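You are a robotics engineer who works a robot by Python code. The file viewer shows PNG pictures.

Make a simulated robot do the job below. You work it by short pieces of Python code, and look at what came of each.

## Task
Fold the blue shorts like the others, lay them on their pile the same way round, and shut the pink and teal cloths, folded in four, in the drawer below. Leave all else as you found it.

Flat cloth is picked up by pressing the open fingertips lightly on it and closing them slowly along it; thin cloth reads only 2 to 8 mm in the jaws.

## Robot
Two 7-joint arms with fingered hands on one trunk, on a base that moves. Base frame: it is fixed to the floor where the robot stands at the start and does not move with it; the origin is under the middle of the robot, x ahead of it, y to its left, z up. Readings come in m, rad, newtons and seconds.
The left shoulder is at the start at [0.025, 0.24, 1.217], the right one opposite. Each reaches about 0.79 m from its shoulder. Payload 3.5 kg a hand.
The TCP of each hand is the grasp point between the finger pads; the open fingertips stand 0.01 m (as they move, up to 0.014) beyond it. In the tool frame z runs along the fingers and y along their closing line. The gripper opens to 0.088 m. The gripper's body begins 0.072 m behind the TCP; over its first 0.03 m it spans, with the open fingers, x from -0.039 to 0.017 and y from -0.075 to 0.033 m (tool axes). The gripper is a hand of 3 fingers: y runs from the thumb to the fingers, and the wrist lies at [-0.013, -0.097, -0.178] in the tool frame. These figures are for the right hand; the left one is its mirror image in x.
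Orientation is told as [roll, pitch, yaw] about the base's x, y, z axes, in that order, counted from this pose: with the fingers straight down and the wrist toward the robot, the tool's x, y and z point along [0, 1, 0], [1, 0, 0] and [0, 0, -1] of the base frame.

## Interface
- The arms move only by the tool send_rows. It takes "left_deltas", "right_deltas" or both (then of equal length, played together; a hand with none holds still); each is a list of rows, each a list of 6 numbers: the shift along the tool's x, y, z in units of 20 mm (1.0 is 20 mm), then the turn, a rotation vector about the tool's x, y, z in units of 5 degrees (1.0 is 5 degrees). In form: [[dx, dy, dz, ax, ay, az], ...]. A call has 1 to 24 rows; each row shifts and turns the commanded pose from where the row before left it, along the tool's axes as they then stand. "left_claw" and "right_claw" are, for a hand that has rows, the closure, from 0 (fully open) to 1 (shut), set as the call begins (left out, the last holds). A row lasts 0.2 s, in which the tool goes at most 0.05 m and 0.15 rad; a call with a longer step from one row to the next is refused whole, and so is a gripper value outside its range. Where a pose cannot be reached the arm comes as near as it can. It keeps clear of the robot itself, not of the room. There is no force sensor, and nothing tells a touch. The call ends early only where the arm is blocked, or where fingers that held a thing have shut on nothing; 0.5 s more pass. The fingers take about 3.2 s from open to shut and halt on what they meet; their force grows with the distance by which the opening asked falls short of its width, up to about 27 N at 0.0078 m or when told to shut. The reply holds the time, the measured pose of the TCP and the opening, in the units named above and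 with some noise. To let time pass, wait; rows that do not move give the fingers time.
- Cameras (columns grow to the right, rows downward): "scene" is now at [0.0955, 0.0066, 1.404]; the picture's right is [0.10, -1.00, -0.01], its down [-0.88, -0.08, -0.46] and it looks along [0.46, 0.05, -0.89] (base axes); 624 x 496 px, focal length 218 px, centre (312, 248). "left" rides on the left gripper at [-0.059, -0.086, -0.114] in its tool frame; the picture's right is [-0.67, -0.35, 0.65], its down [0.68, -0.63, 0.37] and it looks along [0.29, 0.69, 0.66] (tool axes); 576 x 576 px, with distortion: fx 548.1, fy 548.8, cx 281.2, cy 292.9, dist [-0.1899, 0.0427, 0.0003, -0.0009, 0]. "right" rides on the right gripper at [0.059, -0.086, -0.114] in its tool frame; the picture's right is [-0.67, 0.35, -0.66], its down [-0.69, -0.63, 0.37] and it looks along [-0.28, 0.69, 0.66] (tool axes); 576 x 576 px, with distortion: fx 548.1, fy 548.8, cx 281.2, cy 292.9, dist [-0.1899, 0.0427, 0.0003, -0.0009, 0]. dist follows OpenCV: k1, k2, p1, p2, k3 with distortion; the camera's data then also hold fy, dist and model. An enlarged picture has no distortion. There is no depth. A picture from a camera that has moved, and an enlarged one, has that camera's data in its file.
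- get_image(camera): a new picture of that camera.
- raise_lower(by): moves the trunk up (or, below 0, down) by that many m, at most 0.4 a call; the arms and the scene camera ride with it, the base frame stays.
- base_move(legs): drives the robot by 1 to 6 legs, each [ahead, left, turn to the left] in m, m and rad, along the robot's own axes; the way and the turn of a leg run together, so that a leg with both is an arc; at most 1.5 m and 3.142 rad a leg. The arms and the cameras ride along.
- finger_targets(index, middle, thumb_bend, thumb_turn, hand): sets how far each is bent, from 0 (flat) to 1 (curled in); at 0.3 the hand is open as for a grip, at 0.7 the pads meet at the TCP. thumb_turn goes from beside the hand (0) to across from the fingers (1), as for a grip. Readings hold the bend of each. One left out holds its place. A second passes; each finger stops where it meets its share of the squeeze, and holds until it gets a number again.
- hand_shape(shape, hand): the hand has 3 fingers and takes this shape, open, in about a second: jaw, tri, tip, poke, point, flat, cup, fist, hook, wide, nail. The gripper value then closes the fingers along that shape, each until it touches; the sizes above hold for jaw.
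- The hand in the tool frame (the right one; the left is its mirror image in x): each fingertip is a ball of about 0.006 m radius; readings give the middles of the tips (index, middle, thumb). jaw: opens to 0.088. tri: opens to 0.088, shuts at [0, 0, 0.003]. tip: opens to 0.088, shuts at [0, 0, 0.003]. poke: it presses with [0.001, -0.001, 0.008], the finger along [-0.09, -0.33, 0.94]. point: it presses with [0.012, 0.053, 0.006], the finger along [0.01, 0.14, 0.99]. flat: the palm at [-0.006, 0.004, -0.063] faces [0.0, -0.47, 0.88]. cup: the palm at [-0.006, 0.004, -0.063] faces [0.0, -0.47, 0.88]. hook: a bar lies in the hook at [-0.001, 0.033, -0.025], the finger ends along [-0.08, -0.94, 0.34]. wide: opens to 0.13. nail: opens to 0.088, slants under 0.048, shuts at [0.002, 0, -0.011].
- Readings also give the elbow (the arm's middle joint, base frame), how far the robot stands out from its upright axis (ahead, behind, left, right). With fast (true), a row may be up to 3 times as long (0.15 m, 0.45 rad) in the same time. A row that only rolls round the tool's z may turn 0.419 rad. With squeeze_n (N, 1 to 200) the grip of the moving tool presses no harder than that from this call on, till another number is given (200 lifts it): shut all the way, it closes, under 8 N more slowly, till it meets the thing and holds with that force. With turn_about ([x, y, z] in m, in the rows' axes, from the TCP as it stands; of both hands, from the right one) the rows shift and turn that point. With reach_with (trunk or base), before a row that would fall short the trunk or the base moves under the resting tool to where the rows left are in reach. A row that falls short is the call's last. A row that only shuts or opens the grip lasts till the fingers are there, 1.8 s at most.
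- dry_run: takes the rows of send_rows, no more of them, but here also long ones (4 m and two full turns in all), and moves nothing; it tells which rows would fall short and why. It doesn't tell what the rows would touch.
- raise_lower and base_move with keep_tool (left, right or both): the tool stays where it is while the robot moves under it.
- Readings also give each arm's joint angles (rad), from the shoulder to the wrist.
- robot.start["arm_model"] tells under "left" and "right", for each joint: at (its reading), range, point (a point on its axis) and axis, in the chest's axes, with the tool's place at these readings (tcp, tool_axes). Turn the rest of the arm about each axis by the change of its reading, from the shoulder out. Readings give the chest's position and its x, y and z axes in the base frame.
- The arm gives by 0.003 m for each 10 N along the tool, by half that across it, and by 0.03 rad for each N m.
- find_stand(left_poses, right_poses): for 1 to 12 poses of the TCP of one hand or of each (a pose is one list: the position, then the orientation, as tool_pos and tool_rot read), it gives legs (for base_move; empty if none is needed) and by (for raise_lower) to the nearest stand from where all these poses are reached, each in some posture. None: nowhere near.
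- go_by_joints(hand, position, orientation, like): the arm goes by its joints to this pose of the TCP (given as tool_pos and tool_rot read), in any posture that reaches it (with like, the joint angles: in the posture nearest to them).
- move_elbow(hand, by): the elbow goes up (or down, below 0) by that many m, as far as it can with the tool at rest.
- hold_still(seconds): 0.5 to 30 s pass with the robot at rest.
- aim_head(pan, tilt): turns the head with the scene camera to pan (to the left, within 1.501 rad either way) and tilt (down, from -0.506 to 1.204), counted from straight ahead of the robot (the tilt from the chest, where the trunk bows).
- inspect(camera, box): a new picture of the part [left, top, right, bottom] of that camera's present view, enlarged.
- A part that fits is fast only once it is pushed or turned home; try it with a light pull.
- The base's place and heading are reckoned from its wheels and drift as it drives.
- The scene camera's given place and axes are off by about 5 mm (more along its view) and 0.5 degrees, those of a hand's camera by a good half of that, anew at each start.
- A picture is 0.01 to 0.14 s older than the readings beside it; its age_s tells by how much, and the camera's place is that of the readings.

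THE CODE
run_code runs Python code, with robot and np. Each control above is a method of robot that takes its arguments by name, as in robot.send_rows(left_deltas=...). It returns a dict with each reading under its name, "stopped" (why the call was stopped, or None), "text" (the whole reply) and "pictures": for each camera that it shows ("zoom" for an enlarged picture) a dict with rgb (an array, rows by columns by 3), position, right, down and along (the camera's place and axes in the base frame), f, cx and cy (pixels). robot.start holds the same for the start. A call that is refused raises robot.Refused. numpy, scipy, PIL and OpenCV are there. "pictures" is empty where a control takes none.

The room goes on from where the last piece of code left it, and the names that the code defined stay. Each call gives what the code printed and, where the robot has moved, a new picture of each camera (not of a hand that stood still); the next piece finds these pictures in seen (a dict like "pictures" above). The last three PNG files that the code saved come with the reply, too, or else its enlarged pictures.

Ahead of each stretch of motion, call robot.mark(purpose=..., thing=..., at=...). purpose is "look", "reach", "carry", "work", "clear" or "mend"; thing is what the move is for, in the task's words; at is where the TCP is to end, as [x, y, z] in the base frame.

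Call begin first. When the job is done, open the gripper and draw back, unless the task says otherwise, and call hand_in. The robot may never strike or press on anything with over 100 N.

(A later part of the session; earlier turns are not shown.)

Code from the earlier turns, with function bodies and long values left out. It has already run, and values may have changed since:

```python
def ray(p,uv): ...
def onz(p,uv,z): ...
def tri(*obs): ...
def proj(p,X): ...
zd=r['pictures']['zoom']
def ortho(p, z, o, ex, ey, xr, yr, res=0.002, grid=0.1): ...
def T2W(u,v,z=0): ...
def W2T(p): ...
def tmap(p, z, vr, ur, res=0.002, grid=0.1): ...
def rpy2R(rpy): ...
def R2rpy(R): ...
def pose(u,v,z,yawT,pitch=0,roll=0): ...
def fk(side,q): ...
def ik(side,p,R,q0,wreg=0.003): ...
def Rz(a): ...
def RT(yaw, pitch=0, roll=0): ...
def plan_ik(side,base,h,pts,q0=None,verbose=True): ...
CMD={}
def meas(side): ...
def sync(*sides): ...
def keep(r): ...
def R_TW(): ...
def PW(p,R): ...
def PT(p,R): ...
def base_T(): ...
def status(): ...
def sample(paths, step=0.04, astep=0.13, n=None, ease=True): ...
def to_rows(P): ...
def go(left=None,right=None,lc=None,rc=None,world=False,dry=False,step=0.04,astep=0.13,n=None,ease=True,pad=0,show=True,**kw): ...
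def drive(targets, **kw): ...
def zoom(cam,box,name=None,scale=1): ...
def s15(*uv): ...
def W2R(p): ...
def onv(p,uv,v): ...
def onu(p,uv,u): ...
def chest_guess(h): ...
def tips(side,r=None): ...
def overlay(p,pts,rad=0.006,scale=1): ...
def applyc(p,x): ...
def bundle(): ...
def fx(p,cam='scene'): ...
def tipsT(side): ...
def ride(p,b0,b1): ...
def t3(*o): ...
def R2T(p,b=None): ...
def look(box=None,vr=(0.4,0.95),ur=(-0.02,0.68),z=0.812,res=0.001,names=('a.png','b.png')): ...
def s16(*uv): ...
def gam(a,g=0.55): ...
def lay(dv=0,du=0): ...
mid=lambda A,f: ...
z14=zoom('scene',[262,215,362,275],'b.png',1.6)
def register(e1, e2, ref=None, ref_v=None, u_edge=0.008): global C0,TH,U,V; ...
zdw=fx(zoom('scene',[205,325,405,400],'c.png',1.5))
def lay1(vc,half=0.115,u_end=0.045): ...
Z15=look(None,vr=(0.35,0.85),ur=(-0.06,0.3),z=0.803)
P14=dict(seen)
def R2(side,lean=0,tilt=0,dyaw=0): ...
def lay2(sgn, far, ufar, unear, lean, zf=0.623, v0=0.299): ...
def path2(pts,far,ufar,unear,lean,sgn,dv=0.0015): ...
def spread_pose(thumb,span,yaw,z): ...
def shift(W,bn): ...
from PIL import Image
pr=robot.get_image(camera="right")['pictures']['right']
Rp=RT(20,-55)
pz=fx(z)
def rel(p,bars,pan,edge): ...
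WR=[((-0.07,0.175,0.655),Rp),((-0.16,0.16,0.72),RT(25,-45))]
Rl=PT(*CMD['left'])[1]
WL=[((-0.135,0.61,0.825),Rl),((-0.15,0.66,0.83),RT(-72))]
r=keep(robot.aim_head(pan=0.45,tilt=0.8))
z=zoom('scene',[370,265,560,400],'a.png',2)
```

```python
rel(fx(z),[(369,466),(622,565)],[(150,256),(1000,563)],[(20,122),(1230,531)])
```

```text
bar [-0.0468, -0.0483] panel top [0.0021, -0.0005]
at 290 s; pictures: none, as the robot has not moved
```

```python
Image.fromarray(P14['scene']['rgb']).resize((1248,992),Image.LANCZOS).save('a.png')
print(W2T(P14['scene']['position']),W2T(z['position']))
Image.fromarray(Z15['rgb']).resize((1248,992),Image.LANCZOS).save('b.png')
Image.fromarray(zdw['rgb']).resize((1248,992),Image.LANCZOS).save('c.png')
rel(fx(zd),[(283,388),(426,560)],[(196,98),(722,690)],[(180,0),(905,783)])
```

```text
[-0.4072  0.0663  1.3334] [-0.4725  0.5878  1.4474]
bar [-0.0389, -0.0399] panel top [0.0096, 0.0072]
at 290 s; pictures: a.png, b.png, c.png
```

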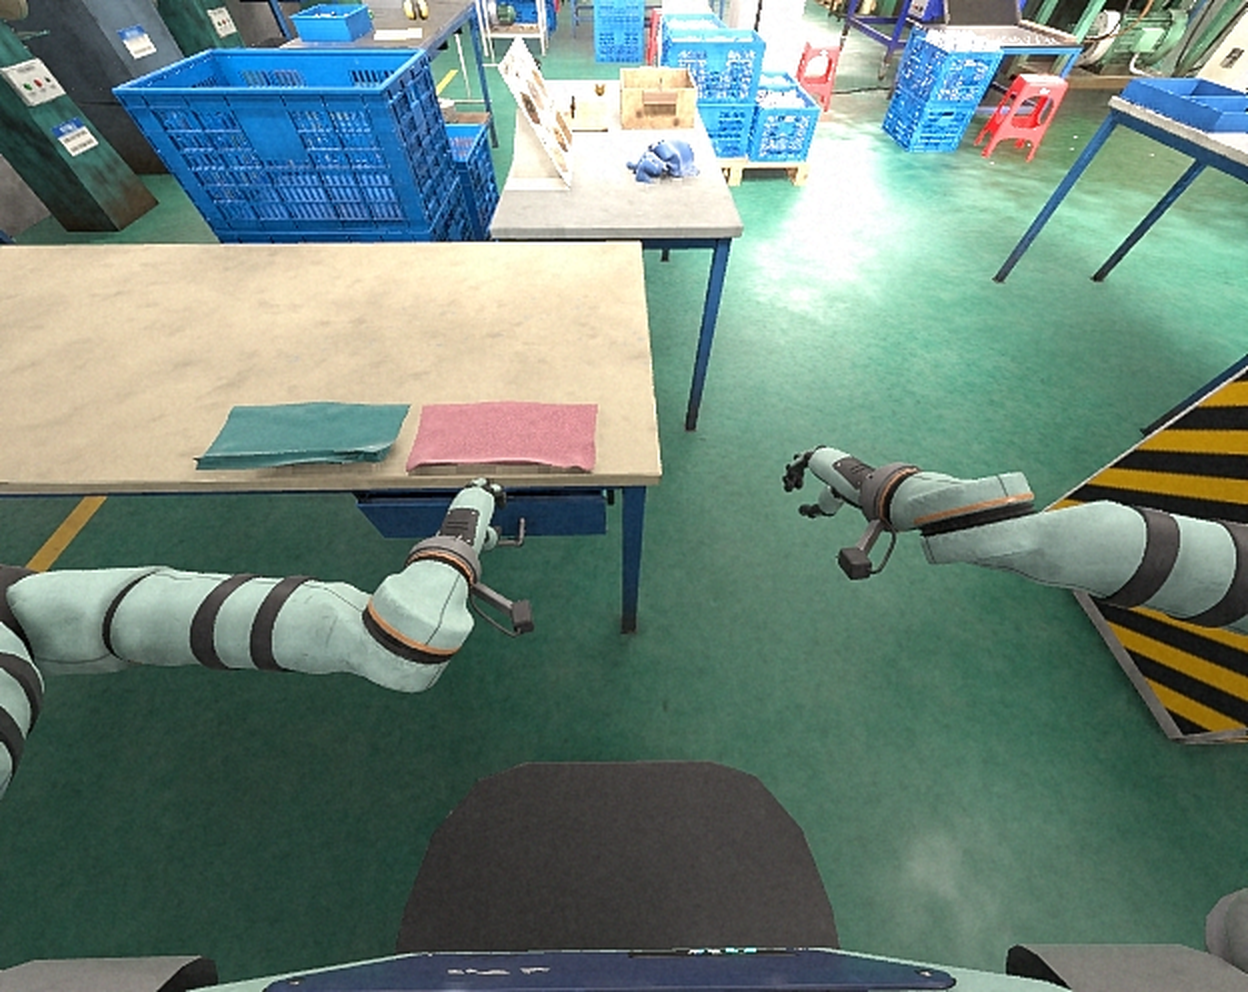

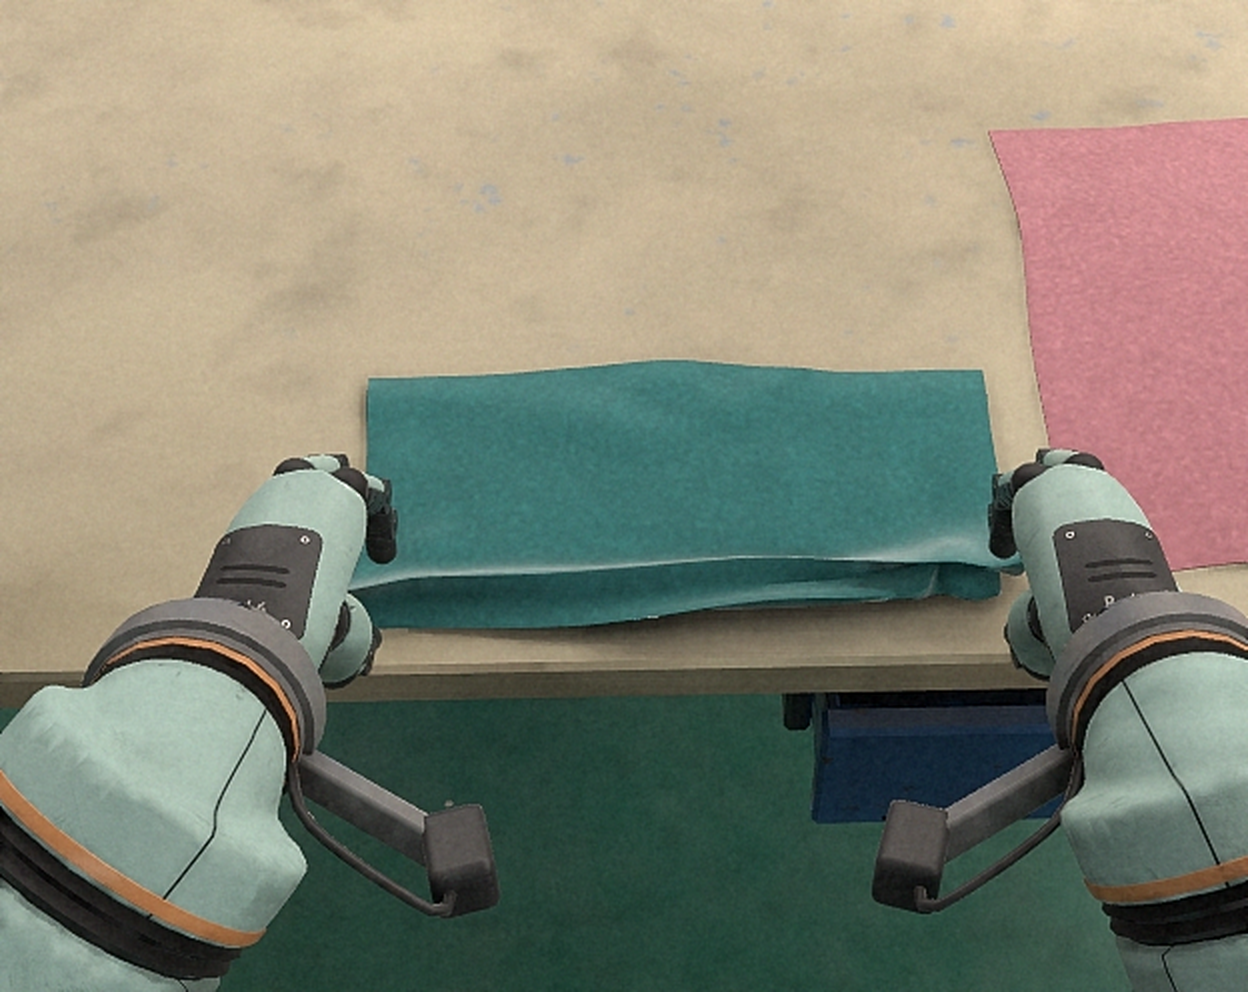

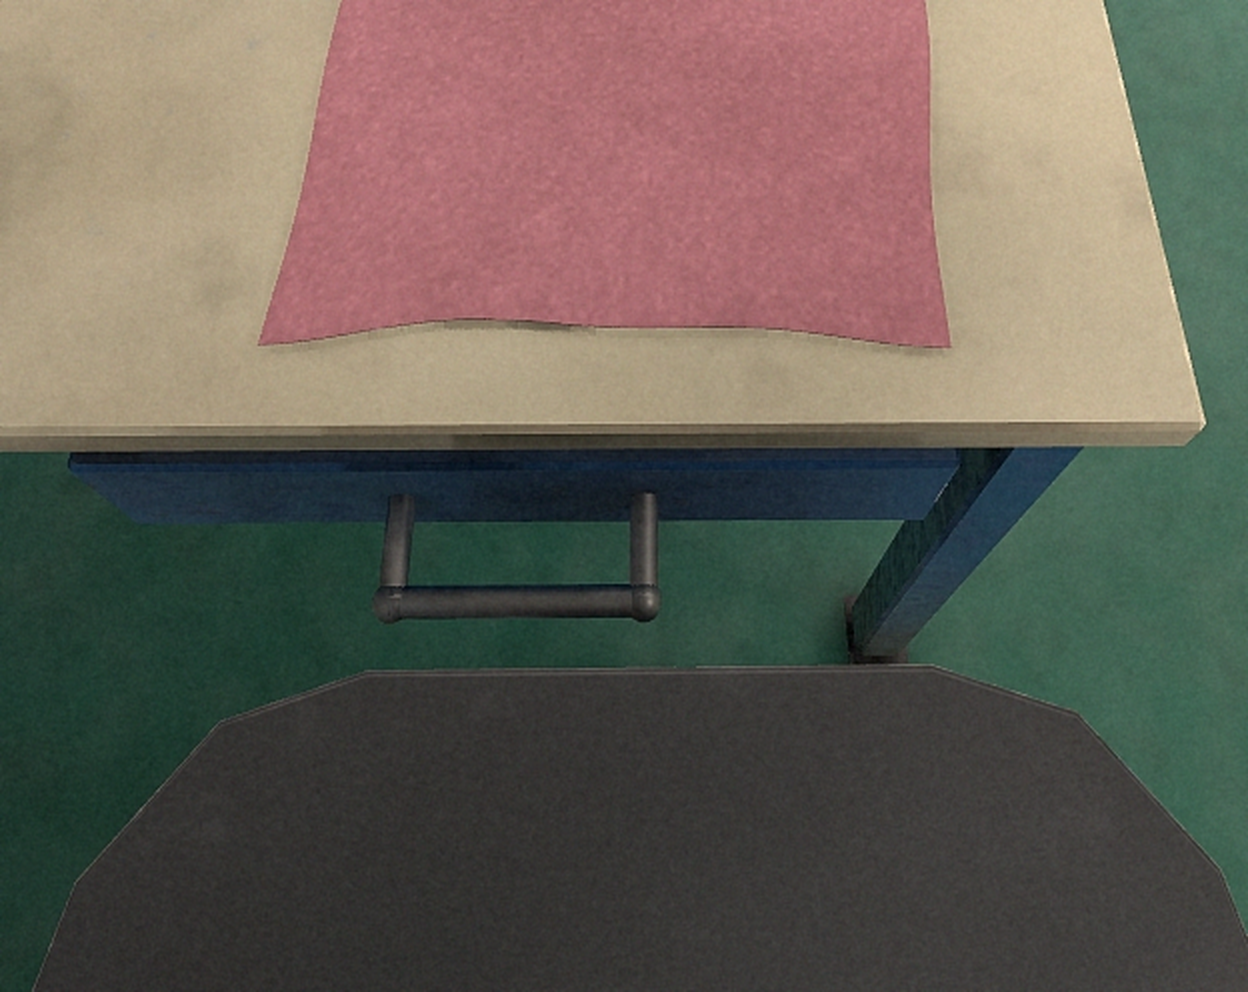

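```python
print('zdw');rel(fx(zdw),[(389,605),(644,602)],[(100,472),(930,469)],[(20,427),(1190,422)])
print('P14');rel(fx(P14['scene']),[(521,542)],[(380,506),(590,505)],[(20,483),(650,474)])
def rr(p,rail,bot,top):
    a=W2T(onz(p,np.array(rail)/2,0.675));b=W2T(onz(p,np.array(bot)/2,0.612));c=W2T(onz(p,np.array(top)/2,0.716))
    print(a.round(4),'bottom-rail',(b-a)[:2].round(4),'top-rail',(c-a)[:2].round(4))
rr(fx(Z15),(797,729),(816,823),(830,739))
rr(pz,(60,424),(77,540),(96,409))
rr(fx(z),(107,246),(93,335),(140,252))
def crop(p,box,s=6): return np.array(Image.fromarray(p['rgb']).crop(box).resize(((box[2]-box[0])*s,(box[3]-box[1])*s),Image.BICUBIC)).astype(float)
A=np.hstack([crop(Z15,(375,320,445,420)),crop(pz,(10,175,80,275)),crop(z,(30,80,100,180))])
Image.fromarray((255*(A/255)**0.55).clip(0,255).astype('uint8')).save('a.png')
```

```text
zdw
bar [-0.0459, -0.0453] panel top [0.0015, 0.0011]
P14
bar [-0.0422] panel top [0.0051, 0.0004]
[0.036  0.5139 0.675 ] bottom-rail [-0.0254 -0.0124] top-rail [-0.0251 -0.0123]
[0.0407 0.5265 0.675 ] bottom-rail [-0.0246 -0.012 ] top-rail [-0.0236 -0.0132]
[0.04   0.5233 0.675 ] bottom-rail [-0.0238 -0.0119] top-rail [-0.0229 -0.0142]
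at 290 s; pictures: a.png
```

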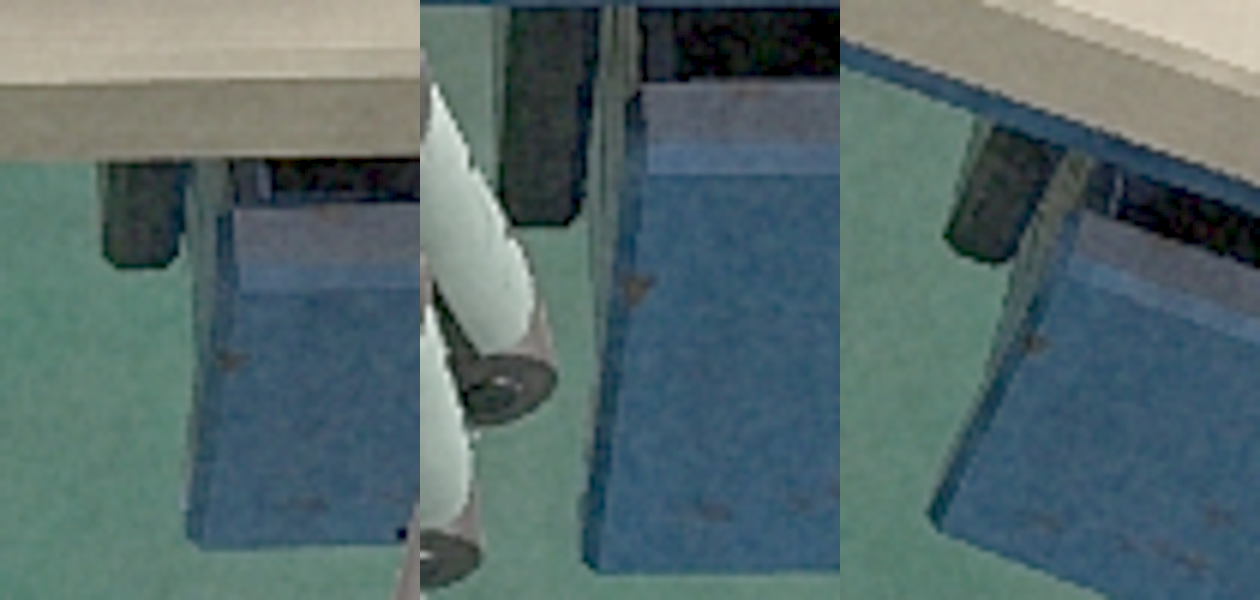

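Request:
hand_in()

```text
Handed in.
```

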